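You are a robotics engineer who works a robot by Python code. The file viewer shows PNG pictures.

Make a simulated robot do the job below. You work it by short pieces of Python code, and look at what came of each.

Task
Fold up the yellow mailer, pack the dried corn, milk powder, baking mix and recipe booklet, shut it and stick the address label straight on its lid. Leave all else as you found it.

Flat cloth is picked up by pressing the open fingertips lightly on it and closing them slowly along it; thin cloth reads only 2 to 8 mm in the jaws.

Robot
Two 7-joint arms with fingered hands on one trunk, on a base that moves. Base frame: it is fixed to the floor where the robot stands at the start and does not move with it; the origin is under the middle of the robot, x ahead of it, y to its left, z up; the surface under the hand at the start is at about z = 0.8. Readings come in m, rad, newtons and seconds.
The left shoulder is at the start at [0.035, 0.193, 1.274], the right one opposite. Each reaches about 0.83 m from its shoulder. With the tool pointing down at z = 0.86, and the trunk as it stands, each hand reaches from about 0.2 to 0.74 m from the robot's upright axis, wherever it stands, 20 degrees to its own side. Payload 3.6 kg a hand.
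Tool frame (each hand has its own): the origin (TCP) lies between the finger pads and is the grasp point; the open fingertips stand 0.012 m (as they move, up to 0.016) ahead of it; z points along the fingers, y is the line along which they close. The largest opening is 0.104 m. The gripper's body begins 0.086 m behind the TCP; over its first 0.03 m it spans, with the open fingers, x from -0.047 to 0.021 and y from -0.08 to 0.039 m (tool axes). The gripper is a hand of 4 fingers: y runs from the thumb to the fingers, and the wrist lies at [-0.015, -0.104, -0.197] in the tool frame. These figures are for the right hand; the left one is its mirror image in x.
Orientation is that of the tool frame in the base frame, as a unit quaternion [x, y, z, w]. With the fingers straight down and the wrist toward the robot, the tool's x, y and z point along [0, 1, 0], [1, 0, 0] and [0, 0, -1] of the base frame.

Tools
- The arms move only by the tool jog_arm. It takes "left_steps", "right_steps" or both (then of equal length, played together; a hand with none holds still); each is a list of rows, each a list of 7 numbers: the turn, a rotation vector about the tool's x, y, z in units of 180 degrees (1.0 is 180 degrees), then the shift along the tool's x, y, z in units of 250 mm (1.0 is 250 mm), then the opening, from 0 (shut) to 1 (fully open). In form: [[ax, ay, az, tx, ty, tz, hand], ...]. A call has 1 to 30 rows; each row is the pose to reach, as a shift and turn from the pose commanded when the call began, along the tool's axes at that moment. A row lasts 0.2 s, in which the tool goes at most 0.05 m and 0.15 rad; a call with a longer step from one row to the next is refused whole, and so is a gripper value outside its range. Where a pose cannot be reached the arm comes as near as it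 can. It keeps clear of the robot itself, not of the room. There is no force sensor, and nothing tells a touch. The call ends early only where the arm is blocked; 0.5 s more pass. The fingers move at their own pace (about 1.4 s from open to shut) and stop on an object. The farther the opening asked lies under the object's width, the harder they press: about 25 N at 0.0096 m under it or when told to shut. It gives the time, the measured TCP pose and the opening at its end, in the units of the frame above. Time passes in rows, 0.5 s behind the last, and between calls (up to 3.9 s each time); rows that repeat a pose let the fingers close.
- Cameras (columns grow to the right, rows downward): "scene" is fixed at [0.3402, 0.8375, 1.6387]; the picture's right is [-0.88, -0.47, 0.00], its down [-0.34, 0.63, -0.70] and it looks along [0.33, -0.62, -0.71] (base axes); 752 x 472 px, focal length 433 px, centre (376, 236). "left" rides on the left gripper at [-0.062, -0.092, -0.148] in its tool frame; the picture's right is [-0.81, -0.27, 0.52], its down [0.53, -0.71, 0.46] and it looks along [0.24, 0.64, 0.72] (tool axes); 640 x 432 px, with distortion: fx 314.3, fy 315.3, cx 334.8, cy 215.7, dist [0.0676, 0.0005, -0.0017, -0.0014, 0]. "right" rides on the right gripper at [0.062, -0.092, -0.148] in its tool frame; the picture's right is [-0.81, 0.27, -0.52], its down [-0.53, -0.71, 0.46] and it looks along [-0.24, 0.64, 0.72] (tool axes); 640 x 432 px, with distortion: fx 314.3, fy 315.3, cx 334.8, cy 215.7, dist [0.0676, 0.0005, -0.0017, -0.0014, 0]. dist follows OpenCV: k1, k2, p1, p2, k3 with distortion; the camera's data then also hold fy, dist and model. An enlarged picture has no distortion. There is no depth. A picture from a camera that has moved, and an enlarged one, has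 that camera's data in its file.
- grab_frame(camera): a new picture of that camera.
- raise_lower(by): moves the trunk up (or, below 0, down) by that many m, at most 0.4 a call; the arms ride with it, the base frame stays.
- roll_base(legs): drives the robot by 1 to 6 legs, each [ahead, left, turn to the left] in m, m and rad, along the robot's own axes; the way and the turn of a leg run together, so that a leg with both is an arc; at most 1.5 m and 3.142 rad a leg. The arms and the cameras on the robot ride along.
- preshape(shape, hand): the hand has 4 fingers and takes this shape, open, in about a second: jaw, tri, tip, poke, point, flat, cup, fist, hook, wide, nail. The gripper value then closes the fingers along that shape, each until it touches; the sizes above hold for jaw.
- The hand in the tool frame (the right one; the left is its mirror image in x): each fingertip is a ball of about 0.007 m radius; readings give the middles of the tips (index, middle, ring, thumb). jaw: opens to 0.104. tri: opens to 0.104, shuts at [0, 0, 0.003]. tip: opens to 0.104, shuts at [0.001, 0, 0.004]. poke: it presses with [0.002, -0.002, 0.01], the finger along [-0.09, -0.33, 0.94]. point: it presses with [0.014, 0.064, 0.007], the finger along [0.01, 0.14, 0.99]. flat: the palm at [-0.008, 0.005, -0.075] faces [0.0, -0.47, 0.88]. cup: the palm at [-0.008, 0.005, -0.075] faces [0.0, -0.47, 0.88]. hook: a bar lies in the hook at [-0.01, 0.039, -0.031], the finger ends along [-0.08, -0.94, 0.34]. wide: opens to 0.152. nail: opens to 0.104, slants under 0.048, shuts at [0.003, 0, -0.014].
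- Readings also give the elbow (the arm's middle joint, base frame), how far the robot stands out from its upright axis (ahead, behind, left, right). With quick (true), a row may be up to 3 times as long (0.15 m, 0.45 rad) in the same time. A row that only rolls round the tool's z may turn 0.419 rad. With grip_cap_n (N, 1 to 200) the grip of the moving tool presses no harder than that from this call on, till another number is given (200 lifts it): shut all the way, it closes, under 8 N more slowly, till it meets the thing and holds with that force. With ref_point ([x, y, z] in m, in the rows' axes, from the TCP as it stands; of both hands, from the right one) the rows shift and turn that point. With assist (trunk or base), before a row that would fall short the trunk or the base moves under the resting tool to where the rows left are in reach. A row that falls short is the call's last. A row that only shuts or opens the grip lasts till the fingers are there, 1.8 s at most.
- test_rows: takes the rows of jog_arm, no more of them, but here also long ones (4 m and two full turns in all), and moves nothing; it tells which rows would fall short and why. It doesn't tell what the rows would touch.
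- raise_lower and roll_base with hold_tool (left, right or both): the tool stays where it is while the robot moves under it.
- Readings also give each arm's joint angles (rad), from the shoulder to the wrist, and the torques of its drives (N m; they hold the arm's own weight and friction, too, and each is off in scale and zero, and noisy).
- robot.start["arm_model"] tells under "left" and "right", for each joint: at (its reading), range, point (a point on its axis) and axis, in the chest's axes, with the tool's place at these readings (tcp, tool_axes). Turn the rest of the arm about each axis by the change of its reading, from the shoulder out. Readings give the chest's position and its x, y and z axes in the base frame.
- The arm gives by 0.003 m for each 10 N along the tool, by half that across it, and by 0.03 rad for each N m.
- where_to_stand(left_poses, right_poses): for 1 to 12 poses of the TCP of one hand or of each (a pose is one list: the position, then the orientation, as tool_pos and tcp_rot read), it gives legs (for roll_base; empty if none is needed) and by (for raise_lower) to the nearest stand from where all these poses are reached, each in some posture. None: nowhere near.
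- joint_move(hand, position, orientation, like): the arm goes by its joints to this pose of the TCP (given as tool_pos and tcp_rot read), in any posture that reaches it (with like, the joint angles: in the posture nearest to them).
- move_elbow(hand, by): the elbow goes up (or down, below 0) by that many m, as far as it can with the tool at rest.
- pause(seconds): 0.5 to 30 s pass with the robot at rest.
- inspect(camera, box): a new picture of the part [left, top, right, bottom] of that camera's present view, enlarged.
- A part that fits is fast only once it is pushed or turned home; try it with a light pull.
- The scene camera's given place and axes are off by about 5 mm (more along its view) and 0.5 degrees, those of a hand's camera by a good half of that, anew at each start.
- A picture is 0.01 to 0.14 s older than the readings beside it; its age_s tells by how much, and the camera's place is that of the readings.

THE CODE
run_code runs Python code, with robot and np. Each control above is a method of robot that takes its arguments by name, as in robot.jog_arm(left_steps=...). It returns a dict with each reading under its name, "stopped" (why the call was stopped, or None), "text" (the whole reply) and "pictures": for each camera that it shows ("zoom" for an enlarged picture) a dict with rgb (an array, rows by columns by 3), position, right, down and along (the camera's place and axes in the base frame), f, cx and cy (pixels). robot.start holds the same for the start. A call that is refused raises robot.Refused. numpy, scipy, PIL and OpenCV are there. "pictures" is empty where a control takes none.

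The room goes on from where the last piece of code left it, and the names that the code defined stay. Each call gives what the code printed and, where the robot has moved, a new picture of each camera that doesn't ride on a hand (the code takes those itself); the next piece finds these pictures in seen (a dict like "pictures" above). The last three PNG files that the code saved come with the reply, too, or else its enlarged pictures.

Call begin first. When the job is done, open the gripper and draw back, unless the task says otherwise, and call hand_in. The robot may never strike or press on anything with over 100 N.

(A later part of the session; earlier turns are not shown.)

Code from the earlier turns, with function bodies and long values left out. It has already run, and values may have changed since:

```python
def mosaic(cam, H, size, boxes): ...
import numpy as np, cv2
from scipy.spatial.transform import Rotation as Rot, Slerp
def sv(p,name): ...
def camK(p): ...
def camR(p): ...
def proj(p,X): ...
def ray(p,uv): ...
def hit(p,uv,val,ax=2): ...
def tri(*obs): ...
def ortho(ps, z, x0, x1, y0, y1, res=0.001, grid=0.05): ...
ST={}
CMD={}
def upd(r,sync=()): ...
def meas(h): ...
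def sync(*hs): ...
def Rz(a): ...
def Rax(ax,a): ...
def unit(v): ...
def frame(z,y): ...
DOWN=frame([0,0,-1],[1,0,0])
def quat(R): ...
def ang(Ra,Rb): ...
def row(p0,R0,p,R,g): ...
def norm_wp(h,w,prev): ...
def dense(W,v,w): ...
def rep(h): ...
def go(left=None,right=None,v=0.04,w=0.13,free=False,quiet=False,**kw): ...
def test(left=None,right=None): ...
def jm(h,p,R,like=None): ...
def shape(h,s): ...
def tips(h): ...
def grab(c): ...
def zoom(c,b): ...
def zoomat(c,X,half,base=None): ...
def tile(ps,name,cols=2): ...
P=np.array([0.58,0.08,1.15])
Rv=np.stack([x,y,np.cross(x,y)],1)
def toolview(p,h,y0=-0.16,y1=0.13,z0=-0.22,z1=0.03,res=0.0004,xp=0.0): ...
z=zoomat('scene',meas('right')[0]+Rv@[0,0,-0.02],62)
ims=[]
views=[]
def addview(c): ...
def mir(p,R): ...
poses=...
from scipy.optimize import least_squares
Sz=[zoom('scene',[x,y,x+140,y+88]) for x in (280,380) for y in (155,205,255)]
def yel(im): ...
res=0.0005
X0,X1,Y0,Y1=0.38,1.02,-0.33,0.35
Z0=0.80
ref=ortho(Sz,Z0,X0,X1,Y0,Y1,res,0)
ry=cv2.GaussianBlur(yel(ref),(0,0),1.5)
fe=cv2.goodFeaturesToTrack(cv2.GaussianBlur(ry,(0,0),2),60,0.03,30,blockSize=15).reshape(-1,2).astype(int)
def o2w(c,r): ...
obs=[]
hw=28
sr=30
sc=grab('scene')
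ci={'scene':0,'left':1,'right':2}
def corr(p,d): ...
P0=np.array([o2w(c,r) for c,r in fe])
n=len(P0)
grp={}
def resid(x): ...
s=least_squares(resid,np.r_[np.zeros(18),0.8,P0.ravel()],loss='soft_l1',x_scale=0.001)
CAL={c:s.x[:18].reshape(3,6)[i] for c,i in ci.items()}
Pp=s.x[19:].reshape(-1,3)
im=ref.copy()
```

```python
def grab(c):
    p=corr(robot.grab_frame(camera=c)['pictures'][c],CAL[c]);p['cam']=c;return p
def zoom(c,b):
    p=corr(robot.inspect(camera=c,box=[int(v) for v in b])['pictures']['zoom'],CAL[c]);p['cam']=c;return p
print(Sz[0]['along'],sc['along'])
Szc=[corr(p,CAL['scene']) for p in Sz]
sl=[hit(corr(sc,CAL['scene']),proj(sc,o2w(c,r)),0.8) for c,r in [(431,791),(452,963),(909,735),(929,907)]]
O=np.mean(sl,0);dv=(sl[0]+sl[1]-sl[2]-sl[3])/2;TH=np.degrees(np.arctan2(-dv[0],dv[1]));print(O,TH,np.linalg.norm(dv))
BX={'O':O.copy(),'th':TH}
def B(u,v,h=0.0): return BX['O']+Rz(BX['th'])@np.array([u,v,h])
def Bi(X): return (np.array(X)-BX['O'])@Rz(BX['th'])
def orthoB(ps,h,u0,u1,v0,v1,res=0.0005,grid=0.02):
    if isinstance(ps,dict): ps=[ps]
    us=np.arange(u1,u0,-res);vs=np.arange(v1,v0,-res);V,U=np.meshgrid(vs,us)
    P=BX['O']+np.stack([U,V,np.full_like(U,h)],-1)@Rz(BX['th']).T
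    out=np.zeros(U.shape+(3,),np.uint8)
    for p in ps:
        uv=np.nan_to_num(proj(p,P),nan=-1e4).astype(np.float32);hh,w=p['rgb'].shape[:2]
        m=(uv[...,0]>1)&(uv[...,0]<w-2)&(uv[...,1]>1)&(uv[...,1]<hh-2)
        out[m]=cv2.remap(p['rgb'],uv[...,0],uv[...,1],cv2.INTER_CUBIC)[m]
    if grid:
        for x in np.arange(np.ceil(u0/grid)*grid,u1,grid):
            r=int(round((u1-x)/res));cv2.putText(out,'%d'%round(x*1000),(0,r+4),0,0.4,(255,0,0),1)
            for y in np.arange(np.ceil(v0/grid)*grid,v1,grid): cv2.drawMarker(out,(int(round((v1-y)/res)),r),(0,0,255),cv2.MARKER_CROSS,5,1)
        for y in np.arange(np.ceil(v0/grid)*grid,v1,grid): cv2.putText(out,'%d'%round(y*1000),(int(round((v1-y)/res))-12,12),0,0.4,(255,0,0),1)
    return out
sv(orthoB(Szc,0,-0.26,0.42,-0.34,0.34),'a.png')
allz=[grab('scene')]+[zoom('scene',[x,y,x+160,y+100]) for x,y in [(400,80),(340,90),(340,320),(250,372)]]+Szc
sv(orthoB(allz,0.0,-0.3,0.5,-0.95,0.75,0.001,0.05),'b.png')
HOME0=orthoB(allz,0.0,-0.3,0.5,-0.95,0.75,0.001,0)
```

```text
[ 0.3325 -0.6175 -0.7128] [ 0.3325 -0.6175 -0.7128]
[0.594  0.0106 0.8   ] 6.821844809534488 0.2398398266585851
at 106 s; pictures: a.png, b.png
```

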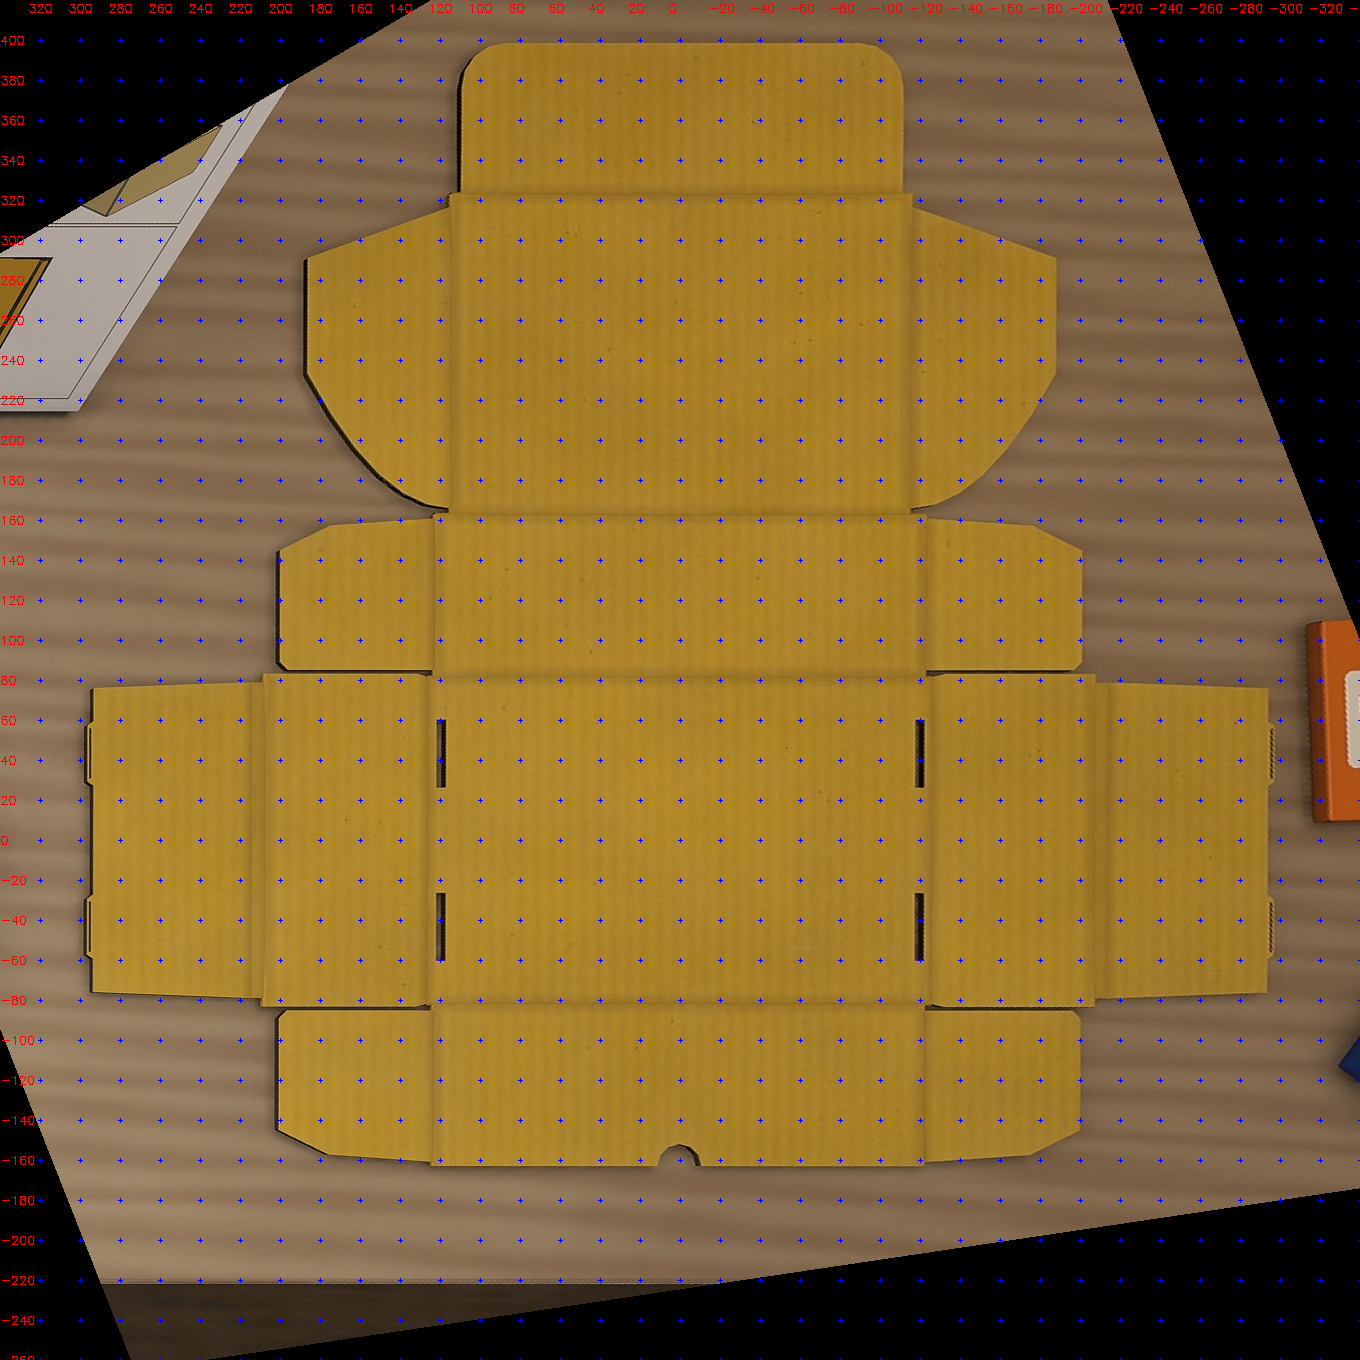

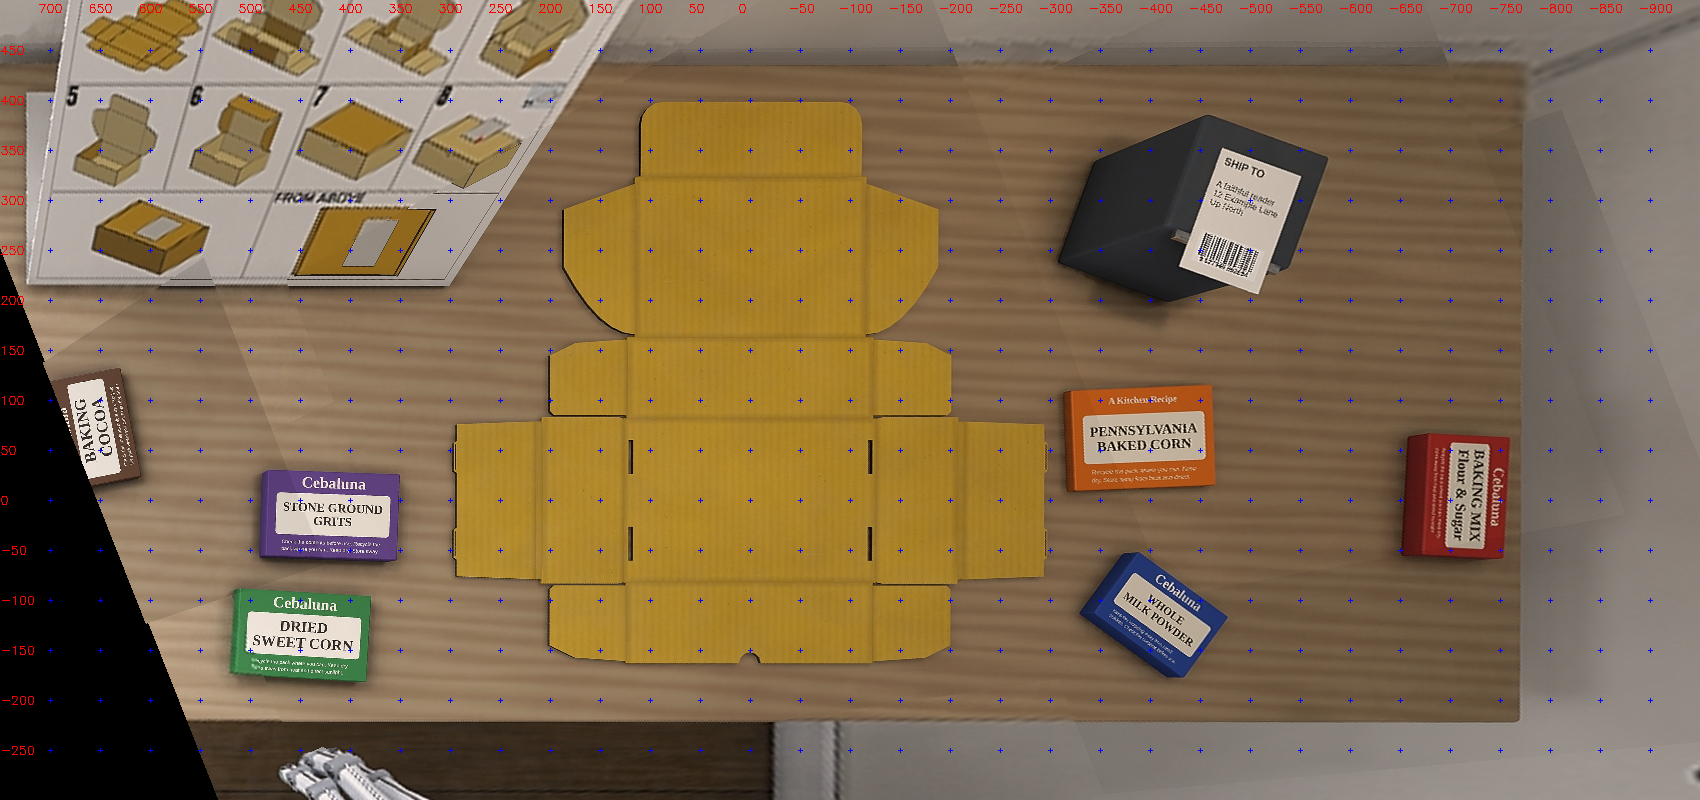

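```python
def roll(legs,**kw):
    r=upd(robot.roll_base(legs=legs,**kw),('left','right'));print(r['stopped'],ST['robot x, y, heading'],ST['stands out']);return r
def base_to(x,y,th,**kw):
    # straight shift first, then the turn
    x0,y0,t0=ST['robot x, y, heading'];d=Rz(-np.degrees(t0))@np.array([x-x0,y-y0,0]);legs=[]
    if np.linalg.norm(d)>0.003: legs.append([float(d[0]),float(d[1]),0])
    if abs(np.radians(th)-t0)>0.01: legs.append([0,0,float(np.radians(th)-t0)])
    return roll(legs,**kw)
T0=dict(BX);T0['O']=BX['O'].copy()
def T(u,v,h=0.0): return T0['O']+Rz(T0['th'])@np.array([u,v,h])
def Ti(X): return (np.array(X)-T0['O'])@Rz(T0['th'])
q=T(-0.50,0);base_to(q[0],q[1],TH)
def HR(yaw=0,pitch=0,roll=0):
    # hand down, fingers' side toward yaw (box frame); pitch>0: tool z leans toward the fingers' side; roll>0: tool z leans to the left of that
    return Rz(BX['th']+yaw)@Rax([0,1,0],-pitch)@Rax([1,0,0],roll)@DOWN
for yaw in (60,90,120):
    for u in (-0.12,0.12):
        print(yaw,u);test(right=[(B(u,-0.2,0.15),HR(yaw)),(B(u,-0.2,0.0),HR(yaw)),(B(u,-0.05,0.08),HR(yaw))])
```

```text
None [0.0948, -0.0452, 0.117] [0.427, 0.26, 0.566, 0.57]
60 -0.12
every row is in reach
right fingertips at the last pose, as now bent (base frame): [[0.497, -0.001, 0.876], [0.514, -0.003, 0.876], [0.53, -0.009, 0.88], [0.457, -0.108, 0.878]]
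60 0.12
right hand would fall short: row 2, 3 (row 2: the arm is stretched; short by 0.044 m and 0.0 rad; another posture of the arm reaches the last pose; with assist the robot looks for a place from which the rows are in reach)
right fingertips at the last pose, as now bent (base frame): [[0.735, 0.027, 0.876], [0.753, 0.025, 0.876], [0.769, 0.019, 0.88], [0.695, -0.08, 0.878]]
90 -0.12
every row is in reach
right fingertips at the last pose, as now bent (base frame): [[0.469, 0.0, 0.876], [0.485, 0.007, 0.876], [0.502, 0.01, 0.88], [0.488, -0.113, 0.878]]
90 0.12
right hand would fall short: row 1, 2, 3 (row 1: the arm is stretched; short by 0.022 m and 0.087 rad; the last pose is in reach with the trunk moved by -0.15 m; with assist the robot looks for a place from which the rows are in reach)
right fingertips at the last pose, as now bent (base frame): [[0.707, 0.028, 0.876], [0.723, 0.035, 0.876], [0.74, 0.038, 0.88], [0.726, -0.085, 0.878]]
120 -0.12
every row is in reach
right fingertips at the last pose, as now bent (base frame): [[0.444, -0.014, 0.876], [0.454, 0.001, 0.876], [0.467, 0.012, 0.88], [0.517, -0.101, 0.878]]
120 0.12
right hand would fall short: row 1, 2, 3 (row 1: the arm is stretched; short by 0.063 m and 0.332 rad; the last pose is in reach with the trunk moved by -0.2 m; with assist the robot looks for a place from which the rows are in reach)
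right fingertips at the last pose, as now bent (base frame): [[0.682, 0.015, 0.876], [0.693, 0.029, 0.876], [0.706, 0.04, 0.88], [0.755, -0.073, 0.878]]
at 112 s; pictures: scene
```

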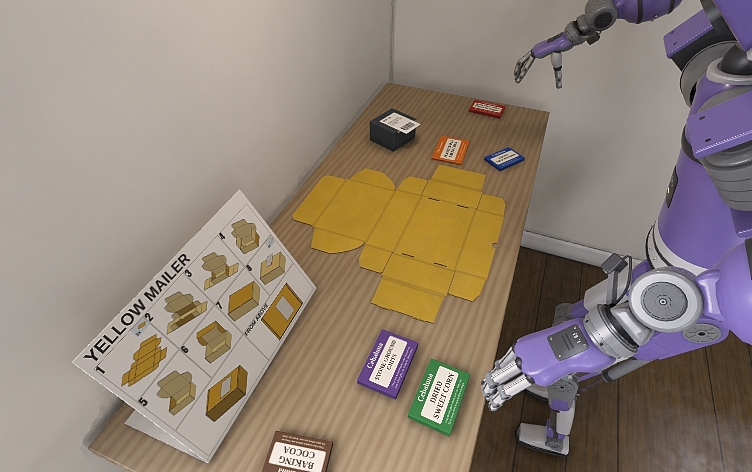

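```python
go(left=[(B(-0.12,0.36,0.36),HR(-20))],right=[(B(-0.12,-0.36,0.36),HR(20))],free=True)
r=upd(robot.raise_lower(by=-0.12),('left','right'));print(r['text'])
AM=robot.start['arm_model']
def chest(): return np.array(ST['chest position'],float),np.array(ST['chest axes'],float).T
def fk(h,q,ch=None):
    m=AM[h];cp,cR=ch or chest();R=np.eye(3);t=np.zeros(3);pts=[];axs=[]
    for i in range(7):
        pt=R@np.array(m['point'][i])+t;ax=R@unit(m['axis'][i]);pts.append(cp+cR@pt);axs.append(cR@ax)
        Q=Rot.from_rotvec(ax*(q[i]-m['at'][i])).as_matrix();R=Q@R;t=Q@(t-pt)+pt
    return cp+cR@(R@np.array(m['tcp'])+t),cR@R@np.array(m['tool_axes']).T,np.array(pts),np.array(axs)
def ik(h,p,R,q0=None,ch=None,it=60,margin=0.05):
    q=np.array(ST[h+'_joint angles'] if q0 is None else q0,float);rg=np.array(AM[h]['range']);lo,hi=rg[:,0]+margin,rg[:,1]-margin
    for _ in range(it):
        pp,RR,pts,axs=fk(h,q,ch);e=np.r_[p-pp,0.25*Rot.from_matrix(R@RR.T).as_rotvec()]
        if np.linalg.norm(e)<2e-4: break
        J=np.vstack([np.cross(axs,pp-pts).T,0.25*axs.T]);g=J.T@e
        J[:,((q<=lo)&(g<0))|((q>=hi)&(g>0))]=0
        dq=J.T@np.linalg.solve(J@J.T+4e-4*np.eye(6),e);dq*=min(1,0.3/np.abs(dq).max());q=np.clip(q+dq,lo,hi)
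    return q,np.linalg.norm(e),pts
for h in('left','right'):
    p,R,pts,_=fk(h,ST[h+'_joint angles']);print(p-meas(h)[0],np.degrees(ang(R,meas(h)[1])),pts[3],ST[h+'_elbow'])
print(Bi(chest()[0]))
for u in (-0.15,0,0.12,0.25):
    print(u,[ (yaw,int(1000*ik('right',B(u,-0.15,0.03),HR(yaw))[1])) for yaw in range(-60,181,30)])
```

```text
left p [0.4284 0.3544 1.1619] err mm [-3.7  0.6  1.9] deg 0.3 w 0.0968 q [ 0.79  1.97 -0.45  2.14  1.9  -0.81  0.02] tq [ 4.  10.1  8.5 -1.3  0.3  0.6  0.1]
right p [ 0.5185 -0.3603  1.1586] err mm [ 0.9  0.8 -1.4] deg 0.0 w 0.1027 q [ 0.99  1.83 -0.55  2.12  1.79 -0.97  0.06] tq [ 5.3 10.4  6.6 -2.   0.1  0.8  0.1]
clock: 118.7
left_tool_pos: [0.431, 0.3539, 1.041]
left_tcp_rot: [0.783, 0.623, 0.001, 0.003]
left_width: 0.0968
left_shape: jaw
left_fingertips: [[-0.0058, 0.0575, 0.0029], [0.0104, 0.0596, 0.0043], [0.026, 0.0584, 0.0002], [-0.0004, -0.0603, 0.0014]]
left_joint angles: [1.274, 2.049, -0.642, 2.234, 1.955, -0.836, -0.014]
left_joint torques: [2.25, 8.58, 8.55, -1.19, 0.26, 0.51, 0.03]
left_elbow: [0.0426, 0.4296, 1.251]
right_tool_pos: [0.5162, -0.3601, 1.0409]
right_tcp_rot: [0.525, 0.851, 0.001, 0.001]
right_width: 0.1027
right_shape: jaw
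right_fingertips: [[0.006, 0.0541, 0.0036], [-0.0111, 0.059, 0.0036], [-0.0286, 0.0598, 0.0006], [0.0005, -0.0602, 0.0022]]
right_joint angles: [1.285, 2.035, -0.649, 2.22, 1.946, -0.85, -0.021]
right_joint torques: [2.72, 9.35, 6.0, -2.26, 0.02, 0.84, -0.01]
right_elbow: [0.1604, -0.5226, 1.2485]
trunk travel left (down, up): [-0.375, 0.161]
robot x, y, heading: [0.0948, -0.0452, 0.117]
stands out: [0.46, 0.266, 0.55, 0.551]
chest position: [0.153, -0.0394, 1.152]
chest axes: [[0.8594, 0.1023, -0.501], [-0.1181, 0.993, 0.0], [0.4975, 0.0592, 0.8654]]
[-0.0009 -0.0004  0.0002] 0.17830857412348158 [0.0441 0.4287 1.2516] [0.0426, 0.4296, 1.251]
[ 0.0009  0.0001 -0.0001] 0.10561435081927549 [ 0.1587 -0.5216  1.2477] [0.1604, -0.5226, 1.2485]
[-0.4438  0.0028  0.352 ]
-0.15 [(-60, 9), (-30, 24), (0, 42), (30, 24), (60, 0), (90, 0), (120, 0), (150, 0), (180, 0)]
0 [(-60, 0), (-30, 0), (0, 0), (30, 0), (60, 0), (90, 0), (120, 0), (150, 0), (180, 0)]
0.12 [(-60, 57), (-30, 0), (0, 0), (30, 0), (60, 0), (90, 0), (120, 20), (150, 40), (180, 60)]
0.25 [(-60, 126), (-30, 0), (0, 0), (30, 1), (60, 40), (90, 78), (120, 117), (150, 141), (180, 146)]
at 119 s; pictures: scene
```

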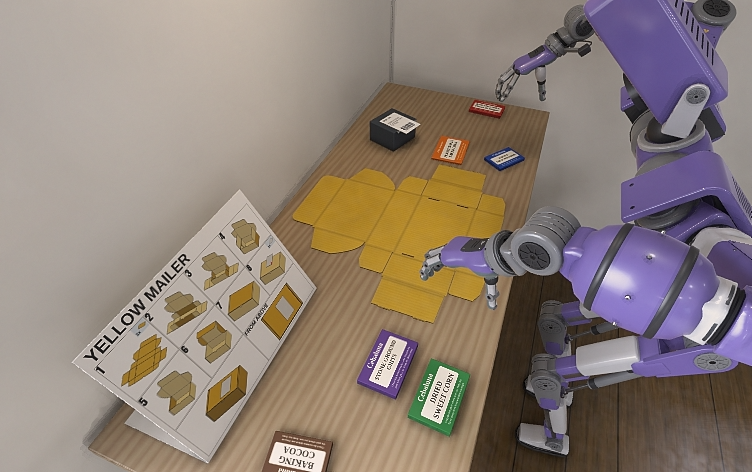

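```python
def settle(h,p,R,n=2,tol=0.0008):
    for i in range(n):
        sync(h)
        if np.linalg.norm(meas(h)[0]-p)<tol and ang(meas(h)[1],R)<0.006: break
        go(**{h:[(p,R)]*2},quiet=True)
    sync(h)
def fext(h,t0):
    p,R,pts,axs=fk(h,ST[h+'_joint angles']);J=np.cross(axs,p-pts);w=np.array([.3,.3,.5,1,2,2,2])
    return -np.linalg.lstsq(J*w[:,None],(np.array(ST[h+'_joint torques'])-t0)*w,rcond=None)[0]
RL=HR(-90)
test(left=[(B(0,0.2,0.2),HR(-60)),(B(0,0.055,0.1),RL),(B(0,0.055,0.01),RL)])
go(left=[(B(0,0.2,0.2),HR(-60)),(B(0,0.055,0.1),RL),(B(0,0.055,0.03),RL)],free=True)
settle('left',B(0,0.055,0.025),RL)
t0=np.array(ST['left_joint torques'])
for hh in np.arange(0.019,0.0065,-0.002):
    go(left=[(B(0,0.055,hh),RL)],quiet=True)
    print('%.3f'%hh,Bi(meas('left')[0]),'%.2f'%np.degrees(ang(RL,meas('left')[1])),fext('left',t0).round(1),(Bi(tips('left'))[:,2]*1000).round(1),ST['left_width'])
sv(zoomat('scene',B(0,0.03,0.03),90),'a.png');sv(grab('left'),'b.png')
```

```text
every row is in reach
left fingertips at the last pose, as now bent (base frame): [[0.586, 0.007, 0.805], [0.603, 0.007, 0.804], [0.619, 0.009, 0.808], [0.578, 0.124, 0.807]]
left p [0.586  0.065  0.8287] err mm [-1.5 -0.2 -1.3] deg 0.6 w 0.0968 q [ 1.34  0.52 -0.82  1.61  1.39 -1.4  -0.8 ] tq [12.2  2.   7.6  3.6  0.6  0.4  0.1]
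0.019 [-0.0007  0.0556  0.0174] 0.50 [-0.   0.7  0.3] [15.  13.5 17.6 15.5] 0.0968
0.017 [-0.0012  0.0563  0.0162] 0.26 [-0.2  1.   1.3] [13.5 12.1 16.2 14.6] 0.0968
0.015 [0.0005 0.0558 0.0158] 0.37 [-0.1  0.7  1.1] [13.3 11.8 15.9 14. ] 0.0968
0.013 [-0.0006  0.0558  0.0136] 0.37 [0.1 0.9 3.1] [11.1  9.6 13.7 11.8] 0.0968
0.011 [-0.0007  0.0558  0.0132] 0.61 [-0.1  1.4  5.5] [10.9  9.5 13.6 11.2] 0.0967
0.009 [-0.0002  0.0551  0.0135] 1.06 [0.  2.3 9.6] [11.6 10.3 14.4 11. ] 0.0969
0.007 [-0.0004  0.0552  0.013 ] 1.56 [-0.5  3.3 13.2] [11.6 10.3 14.5 10. ] 0.0968
at 134 s; pictures: scene, a.png, b.png
```

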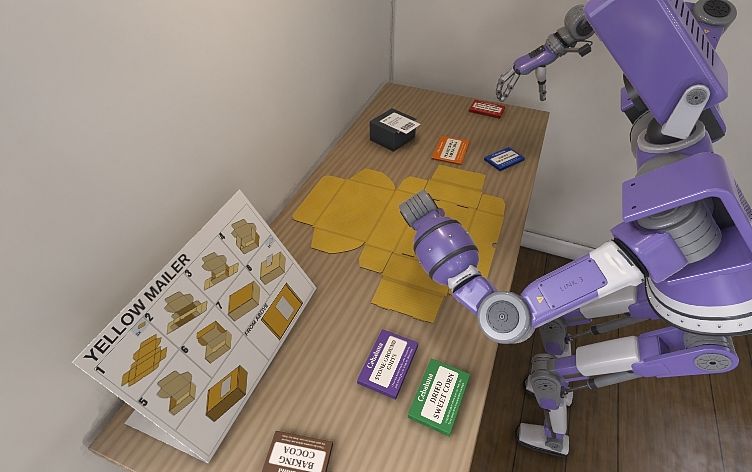

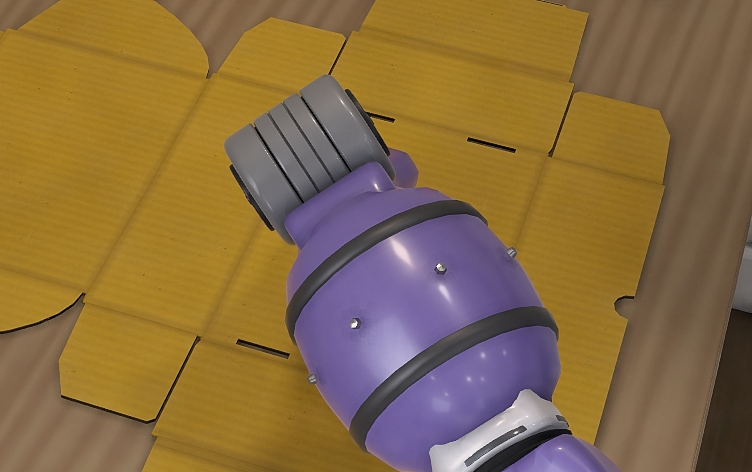

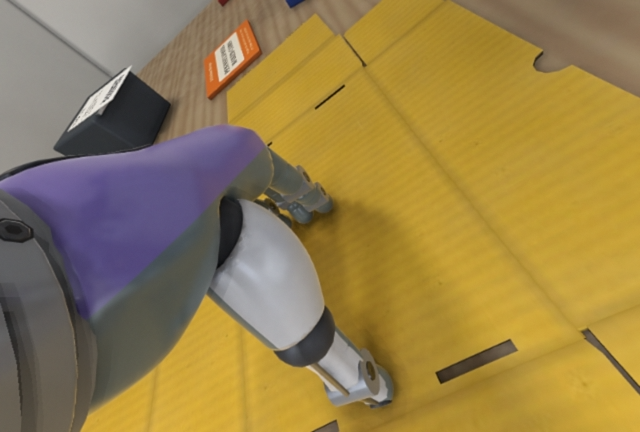

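```python
s=least_squares(lambda x:np.r_[resid(x),(x[18]-0.8022)/0.0002],s.x,loss='soft_l1',x_scale=0.001)
CAL={c:s.x[:18].reshape(3,6)[i] for c,i in ci.items()};print(CAL,s.x[18],np.median(np.abs(s.fun)))
sl=[hit(corr(sc,CAL['scene']),proj(sc,o2w(c,r)),0.8022) for c,r in [(431,791),(452,963),(909,735),(929,907)]]
O=np.mean(sl,0);dv=(sl[0]+sl[1]-sl[2]-sl[3])/2;TH=np.degrees(np.arctan2(-dv[0],dv[1]));print(O,TH,np.linalg.norm(dv))
O[2]=0.8;BX.update(O=O.copy(),th=TH);T0.update(O=O.copy(),th=TH)
sv(orthoB(grab('left'),0.002,-0.2,0.12,-0.22,0.16),'a.png')
shape('right','nail');go(right=[(None,None,0.45)]*3,quiet=True);print(ST['right_fingertips'])
RR=HR(25,8)
thumb=np.array([0.001,-0.032,-0.014])
def at(X,R,loc): return np.array(X)-R@np.array(loc)
test(right=[(at(B(-0.18,-0.085,0.12),RR,thumb),RR),(at(B(-0.18,-0.085,0.008),RR,thumb),RR),(at(B(-0.14,-0.085,0.008),RR,thumb),RR),(at(B(-0.04,-0.085,0.06),RR,thumb),RR)])
```

```text
{'scene': array([ 0.0041,  0.0033,  0.0038, -0.0025,  0.002 ,  0.0006]), 'left': array([ 0.0026,  0.003 ,  0.0041, -0.0002,  0.004 ,  0.0047]), 'right': array([-0.0023,  0.0001,  0.0029, -0.0059, -0.0086,  0.0024])} 0.8013432516348005 0.5055908448659542
[0.5936 0.0119 0.8022] 6.8141252870229545 0.23934086194076076
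right nail 0.0979 [[0.0008, 0.0583, 0.0027], [-0.0088, -0.0038, -0.0449], [-0.0238, -0.0073, -0.0514], [0.0005, -0.0602, 0.0022]]
[[0.0001, 0.0299, -0.0146], [-0.0094, -0.004, -0.0466], [-0.0245, -0.0079, -0.0556], [0.001, -0.0305, -0.0127]]
right hand would fall short: row 1, 2, 3, 4 (row 1: joint 4 at its end (1 is at the shoulder); short by 0.214 m and 0.105 rad; another posture of the arm reaches the last pose; with assist the robot looks for a place from which the rows are in reach)
right fingertips at the last pose, as now bent (base frame): [[0.616, -0.046, 0.867], [0.589, -0.074, 0.895], [0.594, -0.09, 0.903], [0.565, -0.078, 0.859]]
at 142 s; pictures: scene, a.png
```

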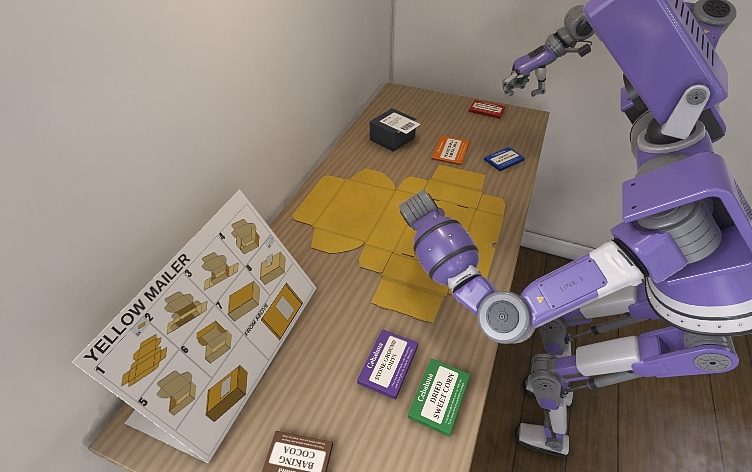

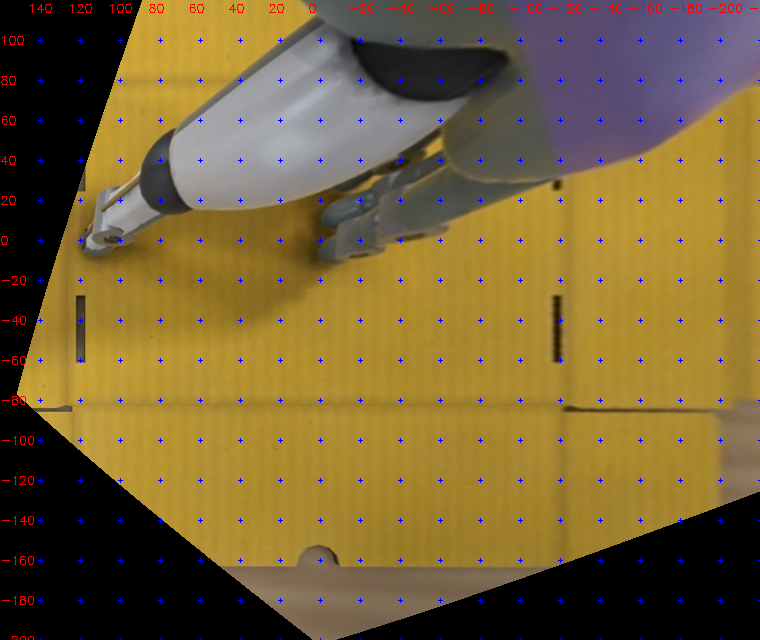

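```python
go(left=[(B(0,0.055,0.04),RL)],free=True)
def trunk(by,**kw):
    r=upd(robot.raise_lower(by=by,**kw),('left','right'));print(r['stopped'],ST['trunk travel left (down, up)'],Bi(chest()[0]));return r
trunk(0.12,hold_tool='left')
for yaw in (0,25,45):
    RR=HR(yaw,8)
    test(right=[(at(B(-0.18,-0.25,0.12),RR,thumb),RR),(at(B(-0.18,-0.085,0.05),RR,thumb),RR),(at(B(-0.18,-0.085,0.008),RR,thumb),RR),(at(B(-0.14,-0.085,0.008),RR,thumb),RR),(at(B(-0.04,-0.085,0.06),RR,thumb),RR)])
```

```text
left p [0.5853 0.0657 0.8388] err mm [-1.8 -0.8 -1.2] deg 0.4 w 0.0969 q [ 1.35  0.53 -0.8   1.63  1.4  -1.42 -0.78] tq [12.8  1.3  7.2  3.7  0.5  0.3  0.1]
None [-0.495, 0.041] [-0.4849  0.0018  0.4777]
every row is in reach
right fingertips at the last pose, as now bent (base frame): [[0.625, -0.07, 0.87], [0.588, -0.085, 0.898], [0.586, -0.101, 0.905], [0.565, -0.077, 0.861]]
every row is in reach
right fingertips at the last pose, as now bent (base frame): [[0.616, -0.045, 0.869], [0.589, -0.074, 0.897], [0.594, -0.09, 0.905], [0.565, -0.077, 0.861]]
every row is in reach
right fingertips at the last pose, as now bent (base frame): [[0.602, -0.029, 0.869], [0.586, -0.066, 0.897], [0.596, -0.079, 0.905], [0.565, -0.077, 0.861]]
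at 147 s; pictures: scene
```

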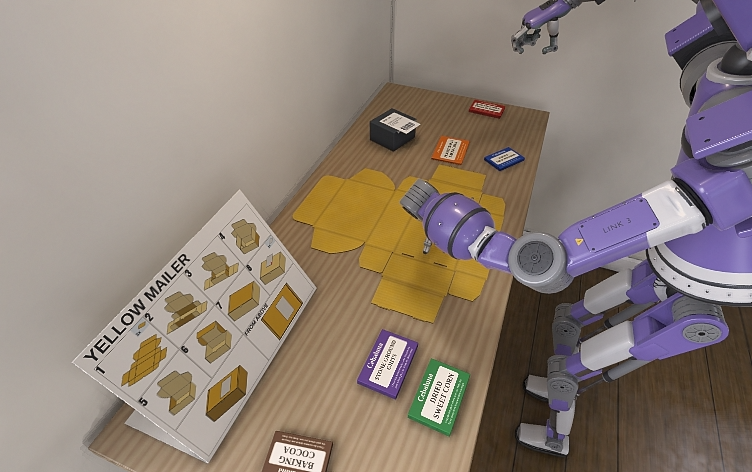

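```python
def press(h,p,R,d,F,maxd=0.02,step=0.0015,verbose=False):
    # from the free pose p go along d until the arm feels F
    d=unit(d);t0=np.array(ST[h+'_joint torques']);s=0
    while s<maxd:
        s+=step;go(**{h:[(p+d*s,R)]},quiet=True);f=fext(h,t0);lag=(CMD[h][0]-meas(h)[0])@d
        if verbose: print('%.4f f %.1f lag %.1f'%(s,-f@d,lag*1000),f.round(1),(Bi(tips(h))[[0,3]]*1000).round(1).tolist())
        if -f@d>F: break
    print(h,'press s %.4f f'%s,f.round(1),'lag %.1f'%(lag*1000),'tips',(Bi(tips(h))*1000).round(1).tolist());return s
settle('left',B(0,0.055,0.02),RL);press('left',B(0,0.055,0.02),RL,[0,0,-1],12,step=0.003)
RR=HR(10,5)
go(right=[(at(B(-0.18,-0.25,0.15),RR,thumb),RR),(at(B(-0.18,-0.085,0.05),RR,thumb),RR),(at(B(-0.178,-0.085,0.03),RR,thumb),RR)],free=True)
p=at(B(-0.178,-0.085,0.018),RR,thumb);settle('right',p,RR)
s_=press('right',p,RR,[0,0,-1],3,verbose=True)
Lz=zoomat('left',B(-0.16,-0.085,0.01),60);Rz_=zoomat('right',B(-0.165,-0.085,0.005),80)
tile([grab('left'),grab('right'),Lz,Rz_],'a.png')
```

```text
left press s 0.0150 f [-1.1  2.6 14.6] lag 8.6 tips [[-4.1, -4.5, 11.9], [11.9, -5.0, 12.0], [27.7, -5.1, 14.6], [0.9, 113.2, 10.6]]
right p [ 0.4602 -0.0856  0.819 ] err mm [ 1.3 -0.6  0.2] deg 0.3 w 0.0468 q [ 0.63  0.74 -1.22  2.12 -0.1  -1.21  1.2 ] tq [ 6.5  4.7  4.3  5.2 -0.6  0.5  0.1]
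0.0015 f 0.4 lag -0.3 [ 0.  -0.   0.4] [[-116.4, -74.5, 21.9], [-175.7, -84.0, 15.3]]
0.0030 f 0.4 lag 0.2 [-0.1 -0.1  0.4] [[-117.6, -73.8, 21.0], [-176.9, -83.3, 14.1]]
0.0045 f -0.2 lag -0.3 [ 0.3  0.4 -0.2] [[-117.4, -73.6, 18.9], [-176.7, -83.1, 12.2]]
0.0060 f -0.6 lag 0.1 [ 0.6  0.1 -0.6] [[-115.6, -73.5, 17.9], [-174.9, -82.9, 11.0]]
0.0075 f 0.9 lag 0.7 [-0.4 -0.1  0.9] [[-117.7, -74.9, 17.0], [-177.0, -84.4, 10.1]]
0.0090 f 1.6 lag -0.0 [-1.2 -0.8  1.6] [[-116.6, -72.8, 14.7], [-175.9, -82.3, 8.0]]
0.0105 f -0.0 lag -0.9 [ 0.7  0.1 -0. ] [[-116.6, -73.2, 12.3], [-175.9, -82.7, 5.6]]
0.0120 f 5.7 lag 0.3 [-1.9 -0.3  5.7] [[-116.9, -73.6, 12.1], [-176.2, -83.1, 7.9]]
right press s 0.0120 f [-1.9 -0.3  5.7] lag 0.3 tips [[-116.9, -73.6, 12.1], [-151.1, -89.3, 41.2], [-153.0, -105.0, 49.9], [-176.2, -83.1, 7.9]]
at 167 s; pictures: scene, a.png
```

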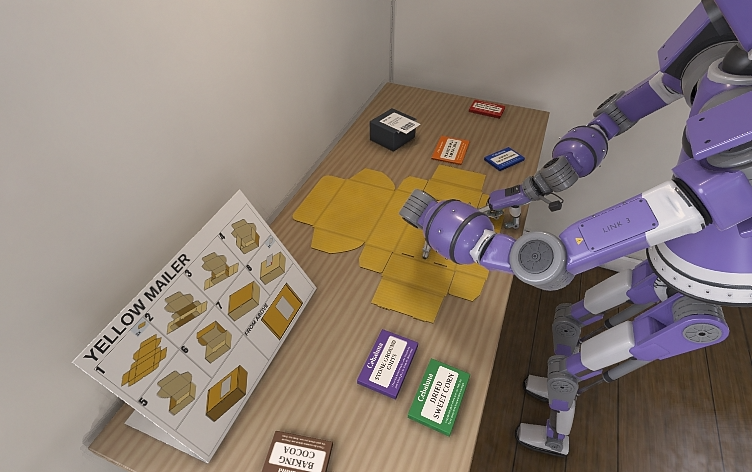

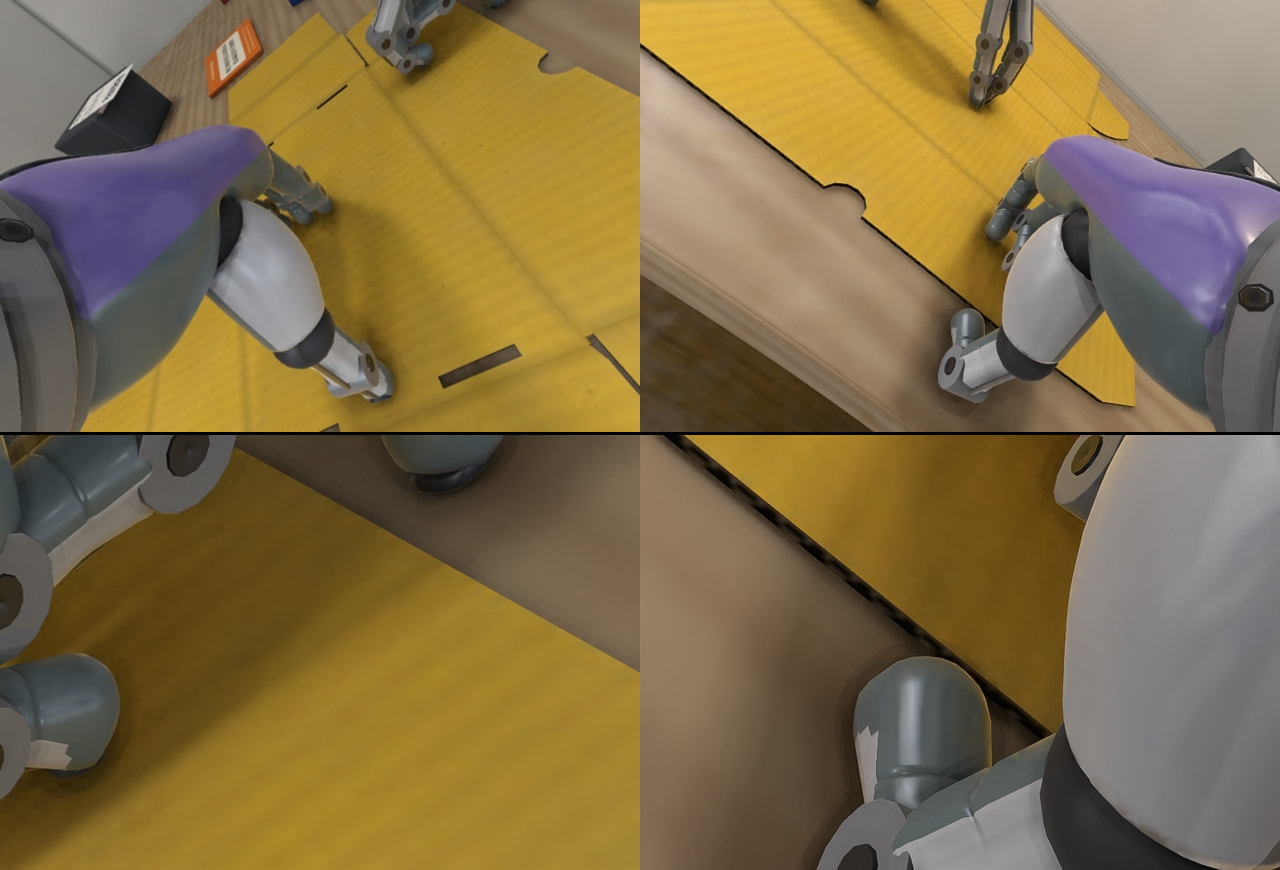

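```python
U=Rz(BX['th'])@np.array([1.,0,0]);V=Rz(BX['th'])@np.array([0,1.,0]);Z=np.array([0,0,1.])
t0=np.array(ST['right_joint torques']);p0=CMD['right'][0].copy()
for s_ in np.arange(0.002,0.0181,0.002):
    go(right=[(p0+U*s_,RR)],quiet=True);f=fext('right',t0)@Rz(TH)
    print('%.3f'%s_,f.round(1),((meas('right')[0]-CMD['right'][0])@Rz(TH)*1000).round(1),(Bi(tips('right'))[[0,3]]*1000).round(1).tolist(),ST['right_width'])
    if f[0]<-9: break
Lz=zoomat('left',B(-0.16,-0.085,0.01),60);Rz_=zoomat('right',B(-0.165,-0.085,0.005),80)
tile([grab('left'),grab('right'),Lz,Rz_],'a.png')
```

```text
0.002 [-0.1 -0.4 -1.4] [-0.7  1.   0.6] [[-115.7, -74.2, 12.3], [-175.6, -85.1, 8.3]] 0.0469
0.004 [ 0.4 -0.3 -2.9] [-0.4  1.7  0.7] [[-113.4, -73.5, 12.4], [-172.8, -83.7, 7.5]] 0.0468
0.006 [-0.3 -0.1 -1.1] [-0.9  0.9  1.7] [[-111.9, -74.3, 13.4], [-171.3, -84.5, 8.5]] 0.0466
0.008 [ 1.6 -0.1 -2.3] [-1.   0.9  0.9] [[-110.1, -74.3, 12.6], [-170.1, -84.5, 6.7]] 0.0466
0.010 [-3.7 -1.3  0.2] [-0.3  2.   1.1] [[-107.3, -73.2, 12.8], [-167.4, -83.5, 6.9]] 0.0476
0.012 [-5.3 -1.1 -0.1] [-1.   1.   0.1] [[-106.0, -74.2, 11.7], [-166.2, -84.0, 6.5]] 0.0468
0.014 [-5.6 -1.  -0.6] [-3.3  1.2  0.7] [[-106.3, -73.9, 12.3], [-166.4, -83.8, 7.1]] 0.0469
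0.016 [-6.4 -1.9 -0.4] [-2.4  1.4  0.7] [[-103.4, -73.7, 12.4], [-163.3, -83.2, 7.6]] 0.0464
0.018 [-7.  -1.   2.4] [-1.2  2.   0.5] [[-100.2, -73.1, 12.1], [-161.2, -83.0, 6.0]] 0.0473
at 177 s; pictures: scene, a.png
```

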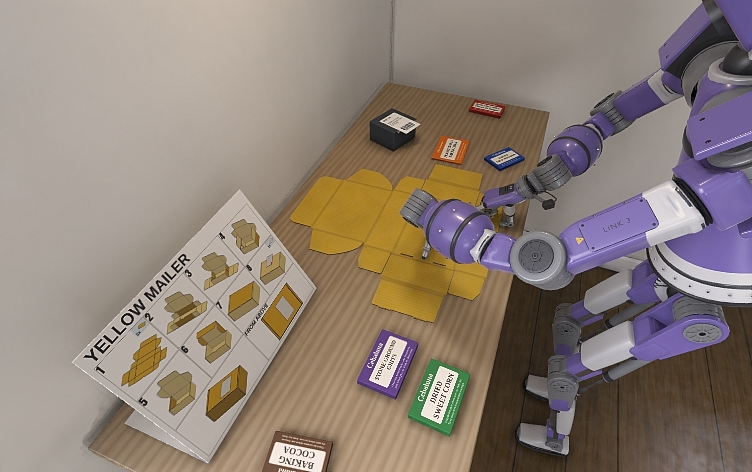

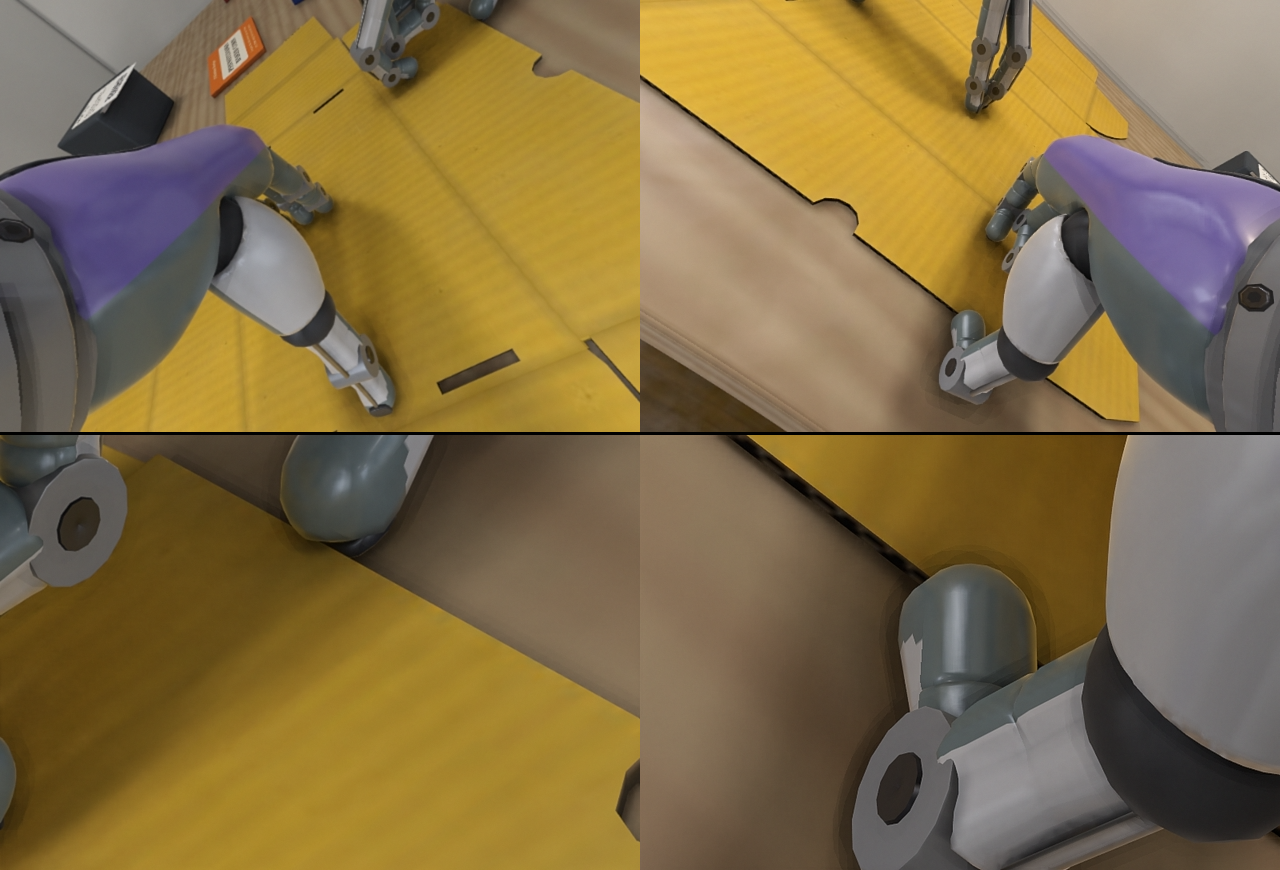

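```python
p1=CMD['right'][0].copy()
for a in (2,4,7,10,14):
    r_=0.084;du=r_*(1-np.cos(np.radians(a)))+0.007*np.sin(np.radians(a));dh=r_*np.sin(np.radians(a))
    go(right=[(p1+U*du+Z*dh,RR)],quiet=True);f=fext('right',t0)@Rz(TH)
    print(a,f.round(1),((meas('right')[0]-CMD['right'][0])@Rz(TH)*1000).round(1),(Bi(tips('right'))[[0,3]]*1000).round(1).tolist(),ST['right_width'])
Lz=zoomat('left',B(-0.16,-0.085,0.01),60);Rz_=zoomat('right',B(-0.16,-0.085,0.02),80)
tile([grab('left'),grab('right'),Lz,Rz_],'a.png')
```

```text
2 [-4.7 -1.7 -4.3] [-1.3  1.7 -2.1] [[-100.0, -73.4, 12.6], [-161.0, -83.3, 6.4]] 0.0467
4 [-3.2 -1.4 -6.4] [-2.4  1.4 -2.8] [[-100.7, -73.9, 14.7], [-159.9, -82.9, 9.6]] 0.0461
7 [-2.8 -0.4 -7.2] [-1.7  0.7 -3.5] [[-99.2, -74.5, 18.5], [-158.2, -83.7, 14.4]] 0.0454
10 [ 1.7  0.  -5.7] [ 0.2  1.1 -1. ] [[-96.4, -74.1, 25.3], [-156.6, -83.9, 21.0]] 0.0459
14 [ 1.2  0.  -5.1] [-0.7  2.3 -0.2] [[-95.5, -72.9, 31.9], [-155.8, -82.7, 27.6]] 0.0459
at 182 s; pictures: scene, a.png
```

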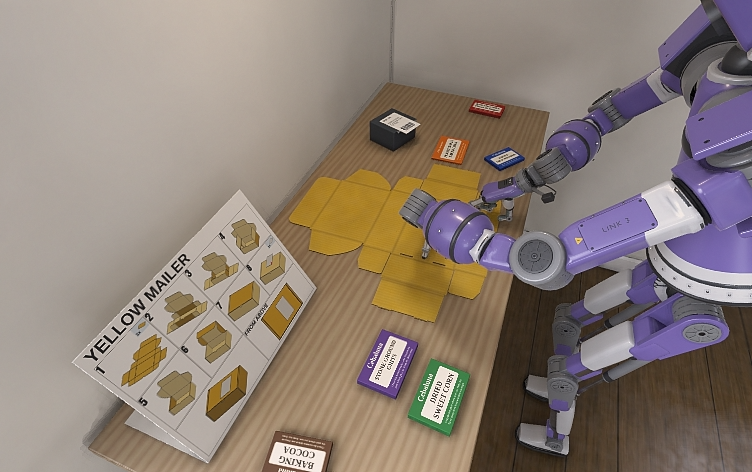

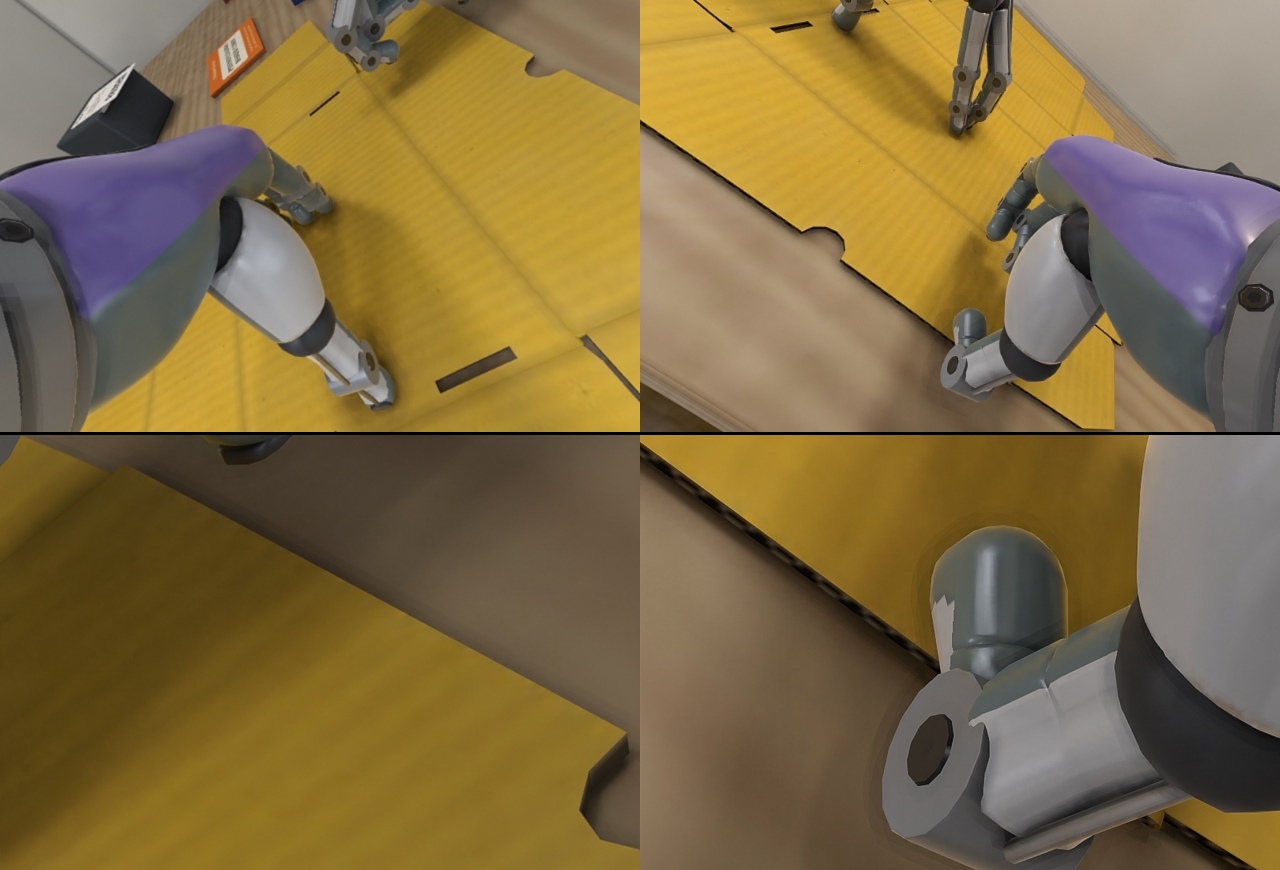

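```python
go(right=[(at(B(-0.20,-0.12,0.08),RR,thumb),RR)],free=True)
l=grab('left');r_=grab('right');s_=zoom('scene',[350,150,530,330])
tile([orthoB(l,0.002,-0.22,0.12,-0.22,0.22,0.0006),orthoB(r_,0.002,-0.22,0.12,-0.22,0.22,0.0006),orthoB(zoom('scene',[280,155,520,325]),0.002,-0.22,0.42,-0.33,0.33,0.001,0.05)],'a.png')
```

```text
right p [ 0.4411 -0.1186  0.8704] err mm [-0.1  3.8  1.6] deg 0.3 w 0.0459 q [ 0.64  0.9  -1.18  2.35 -0.02 -1.29  1.2 ] tq [ 6.6  5.6  4.4  4.7 -0.4  0.3  0. ]
at 184 s; pictures: scene, a.png
```

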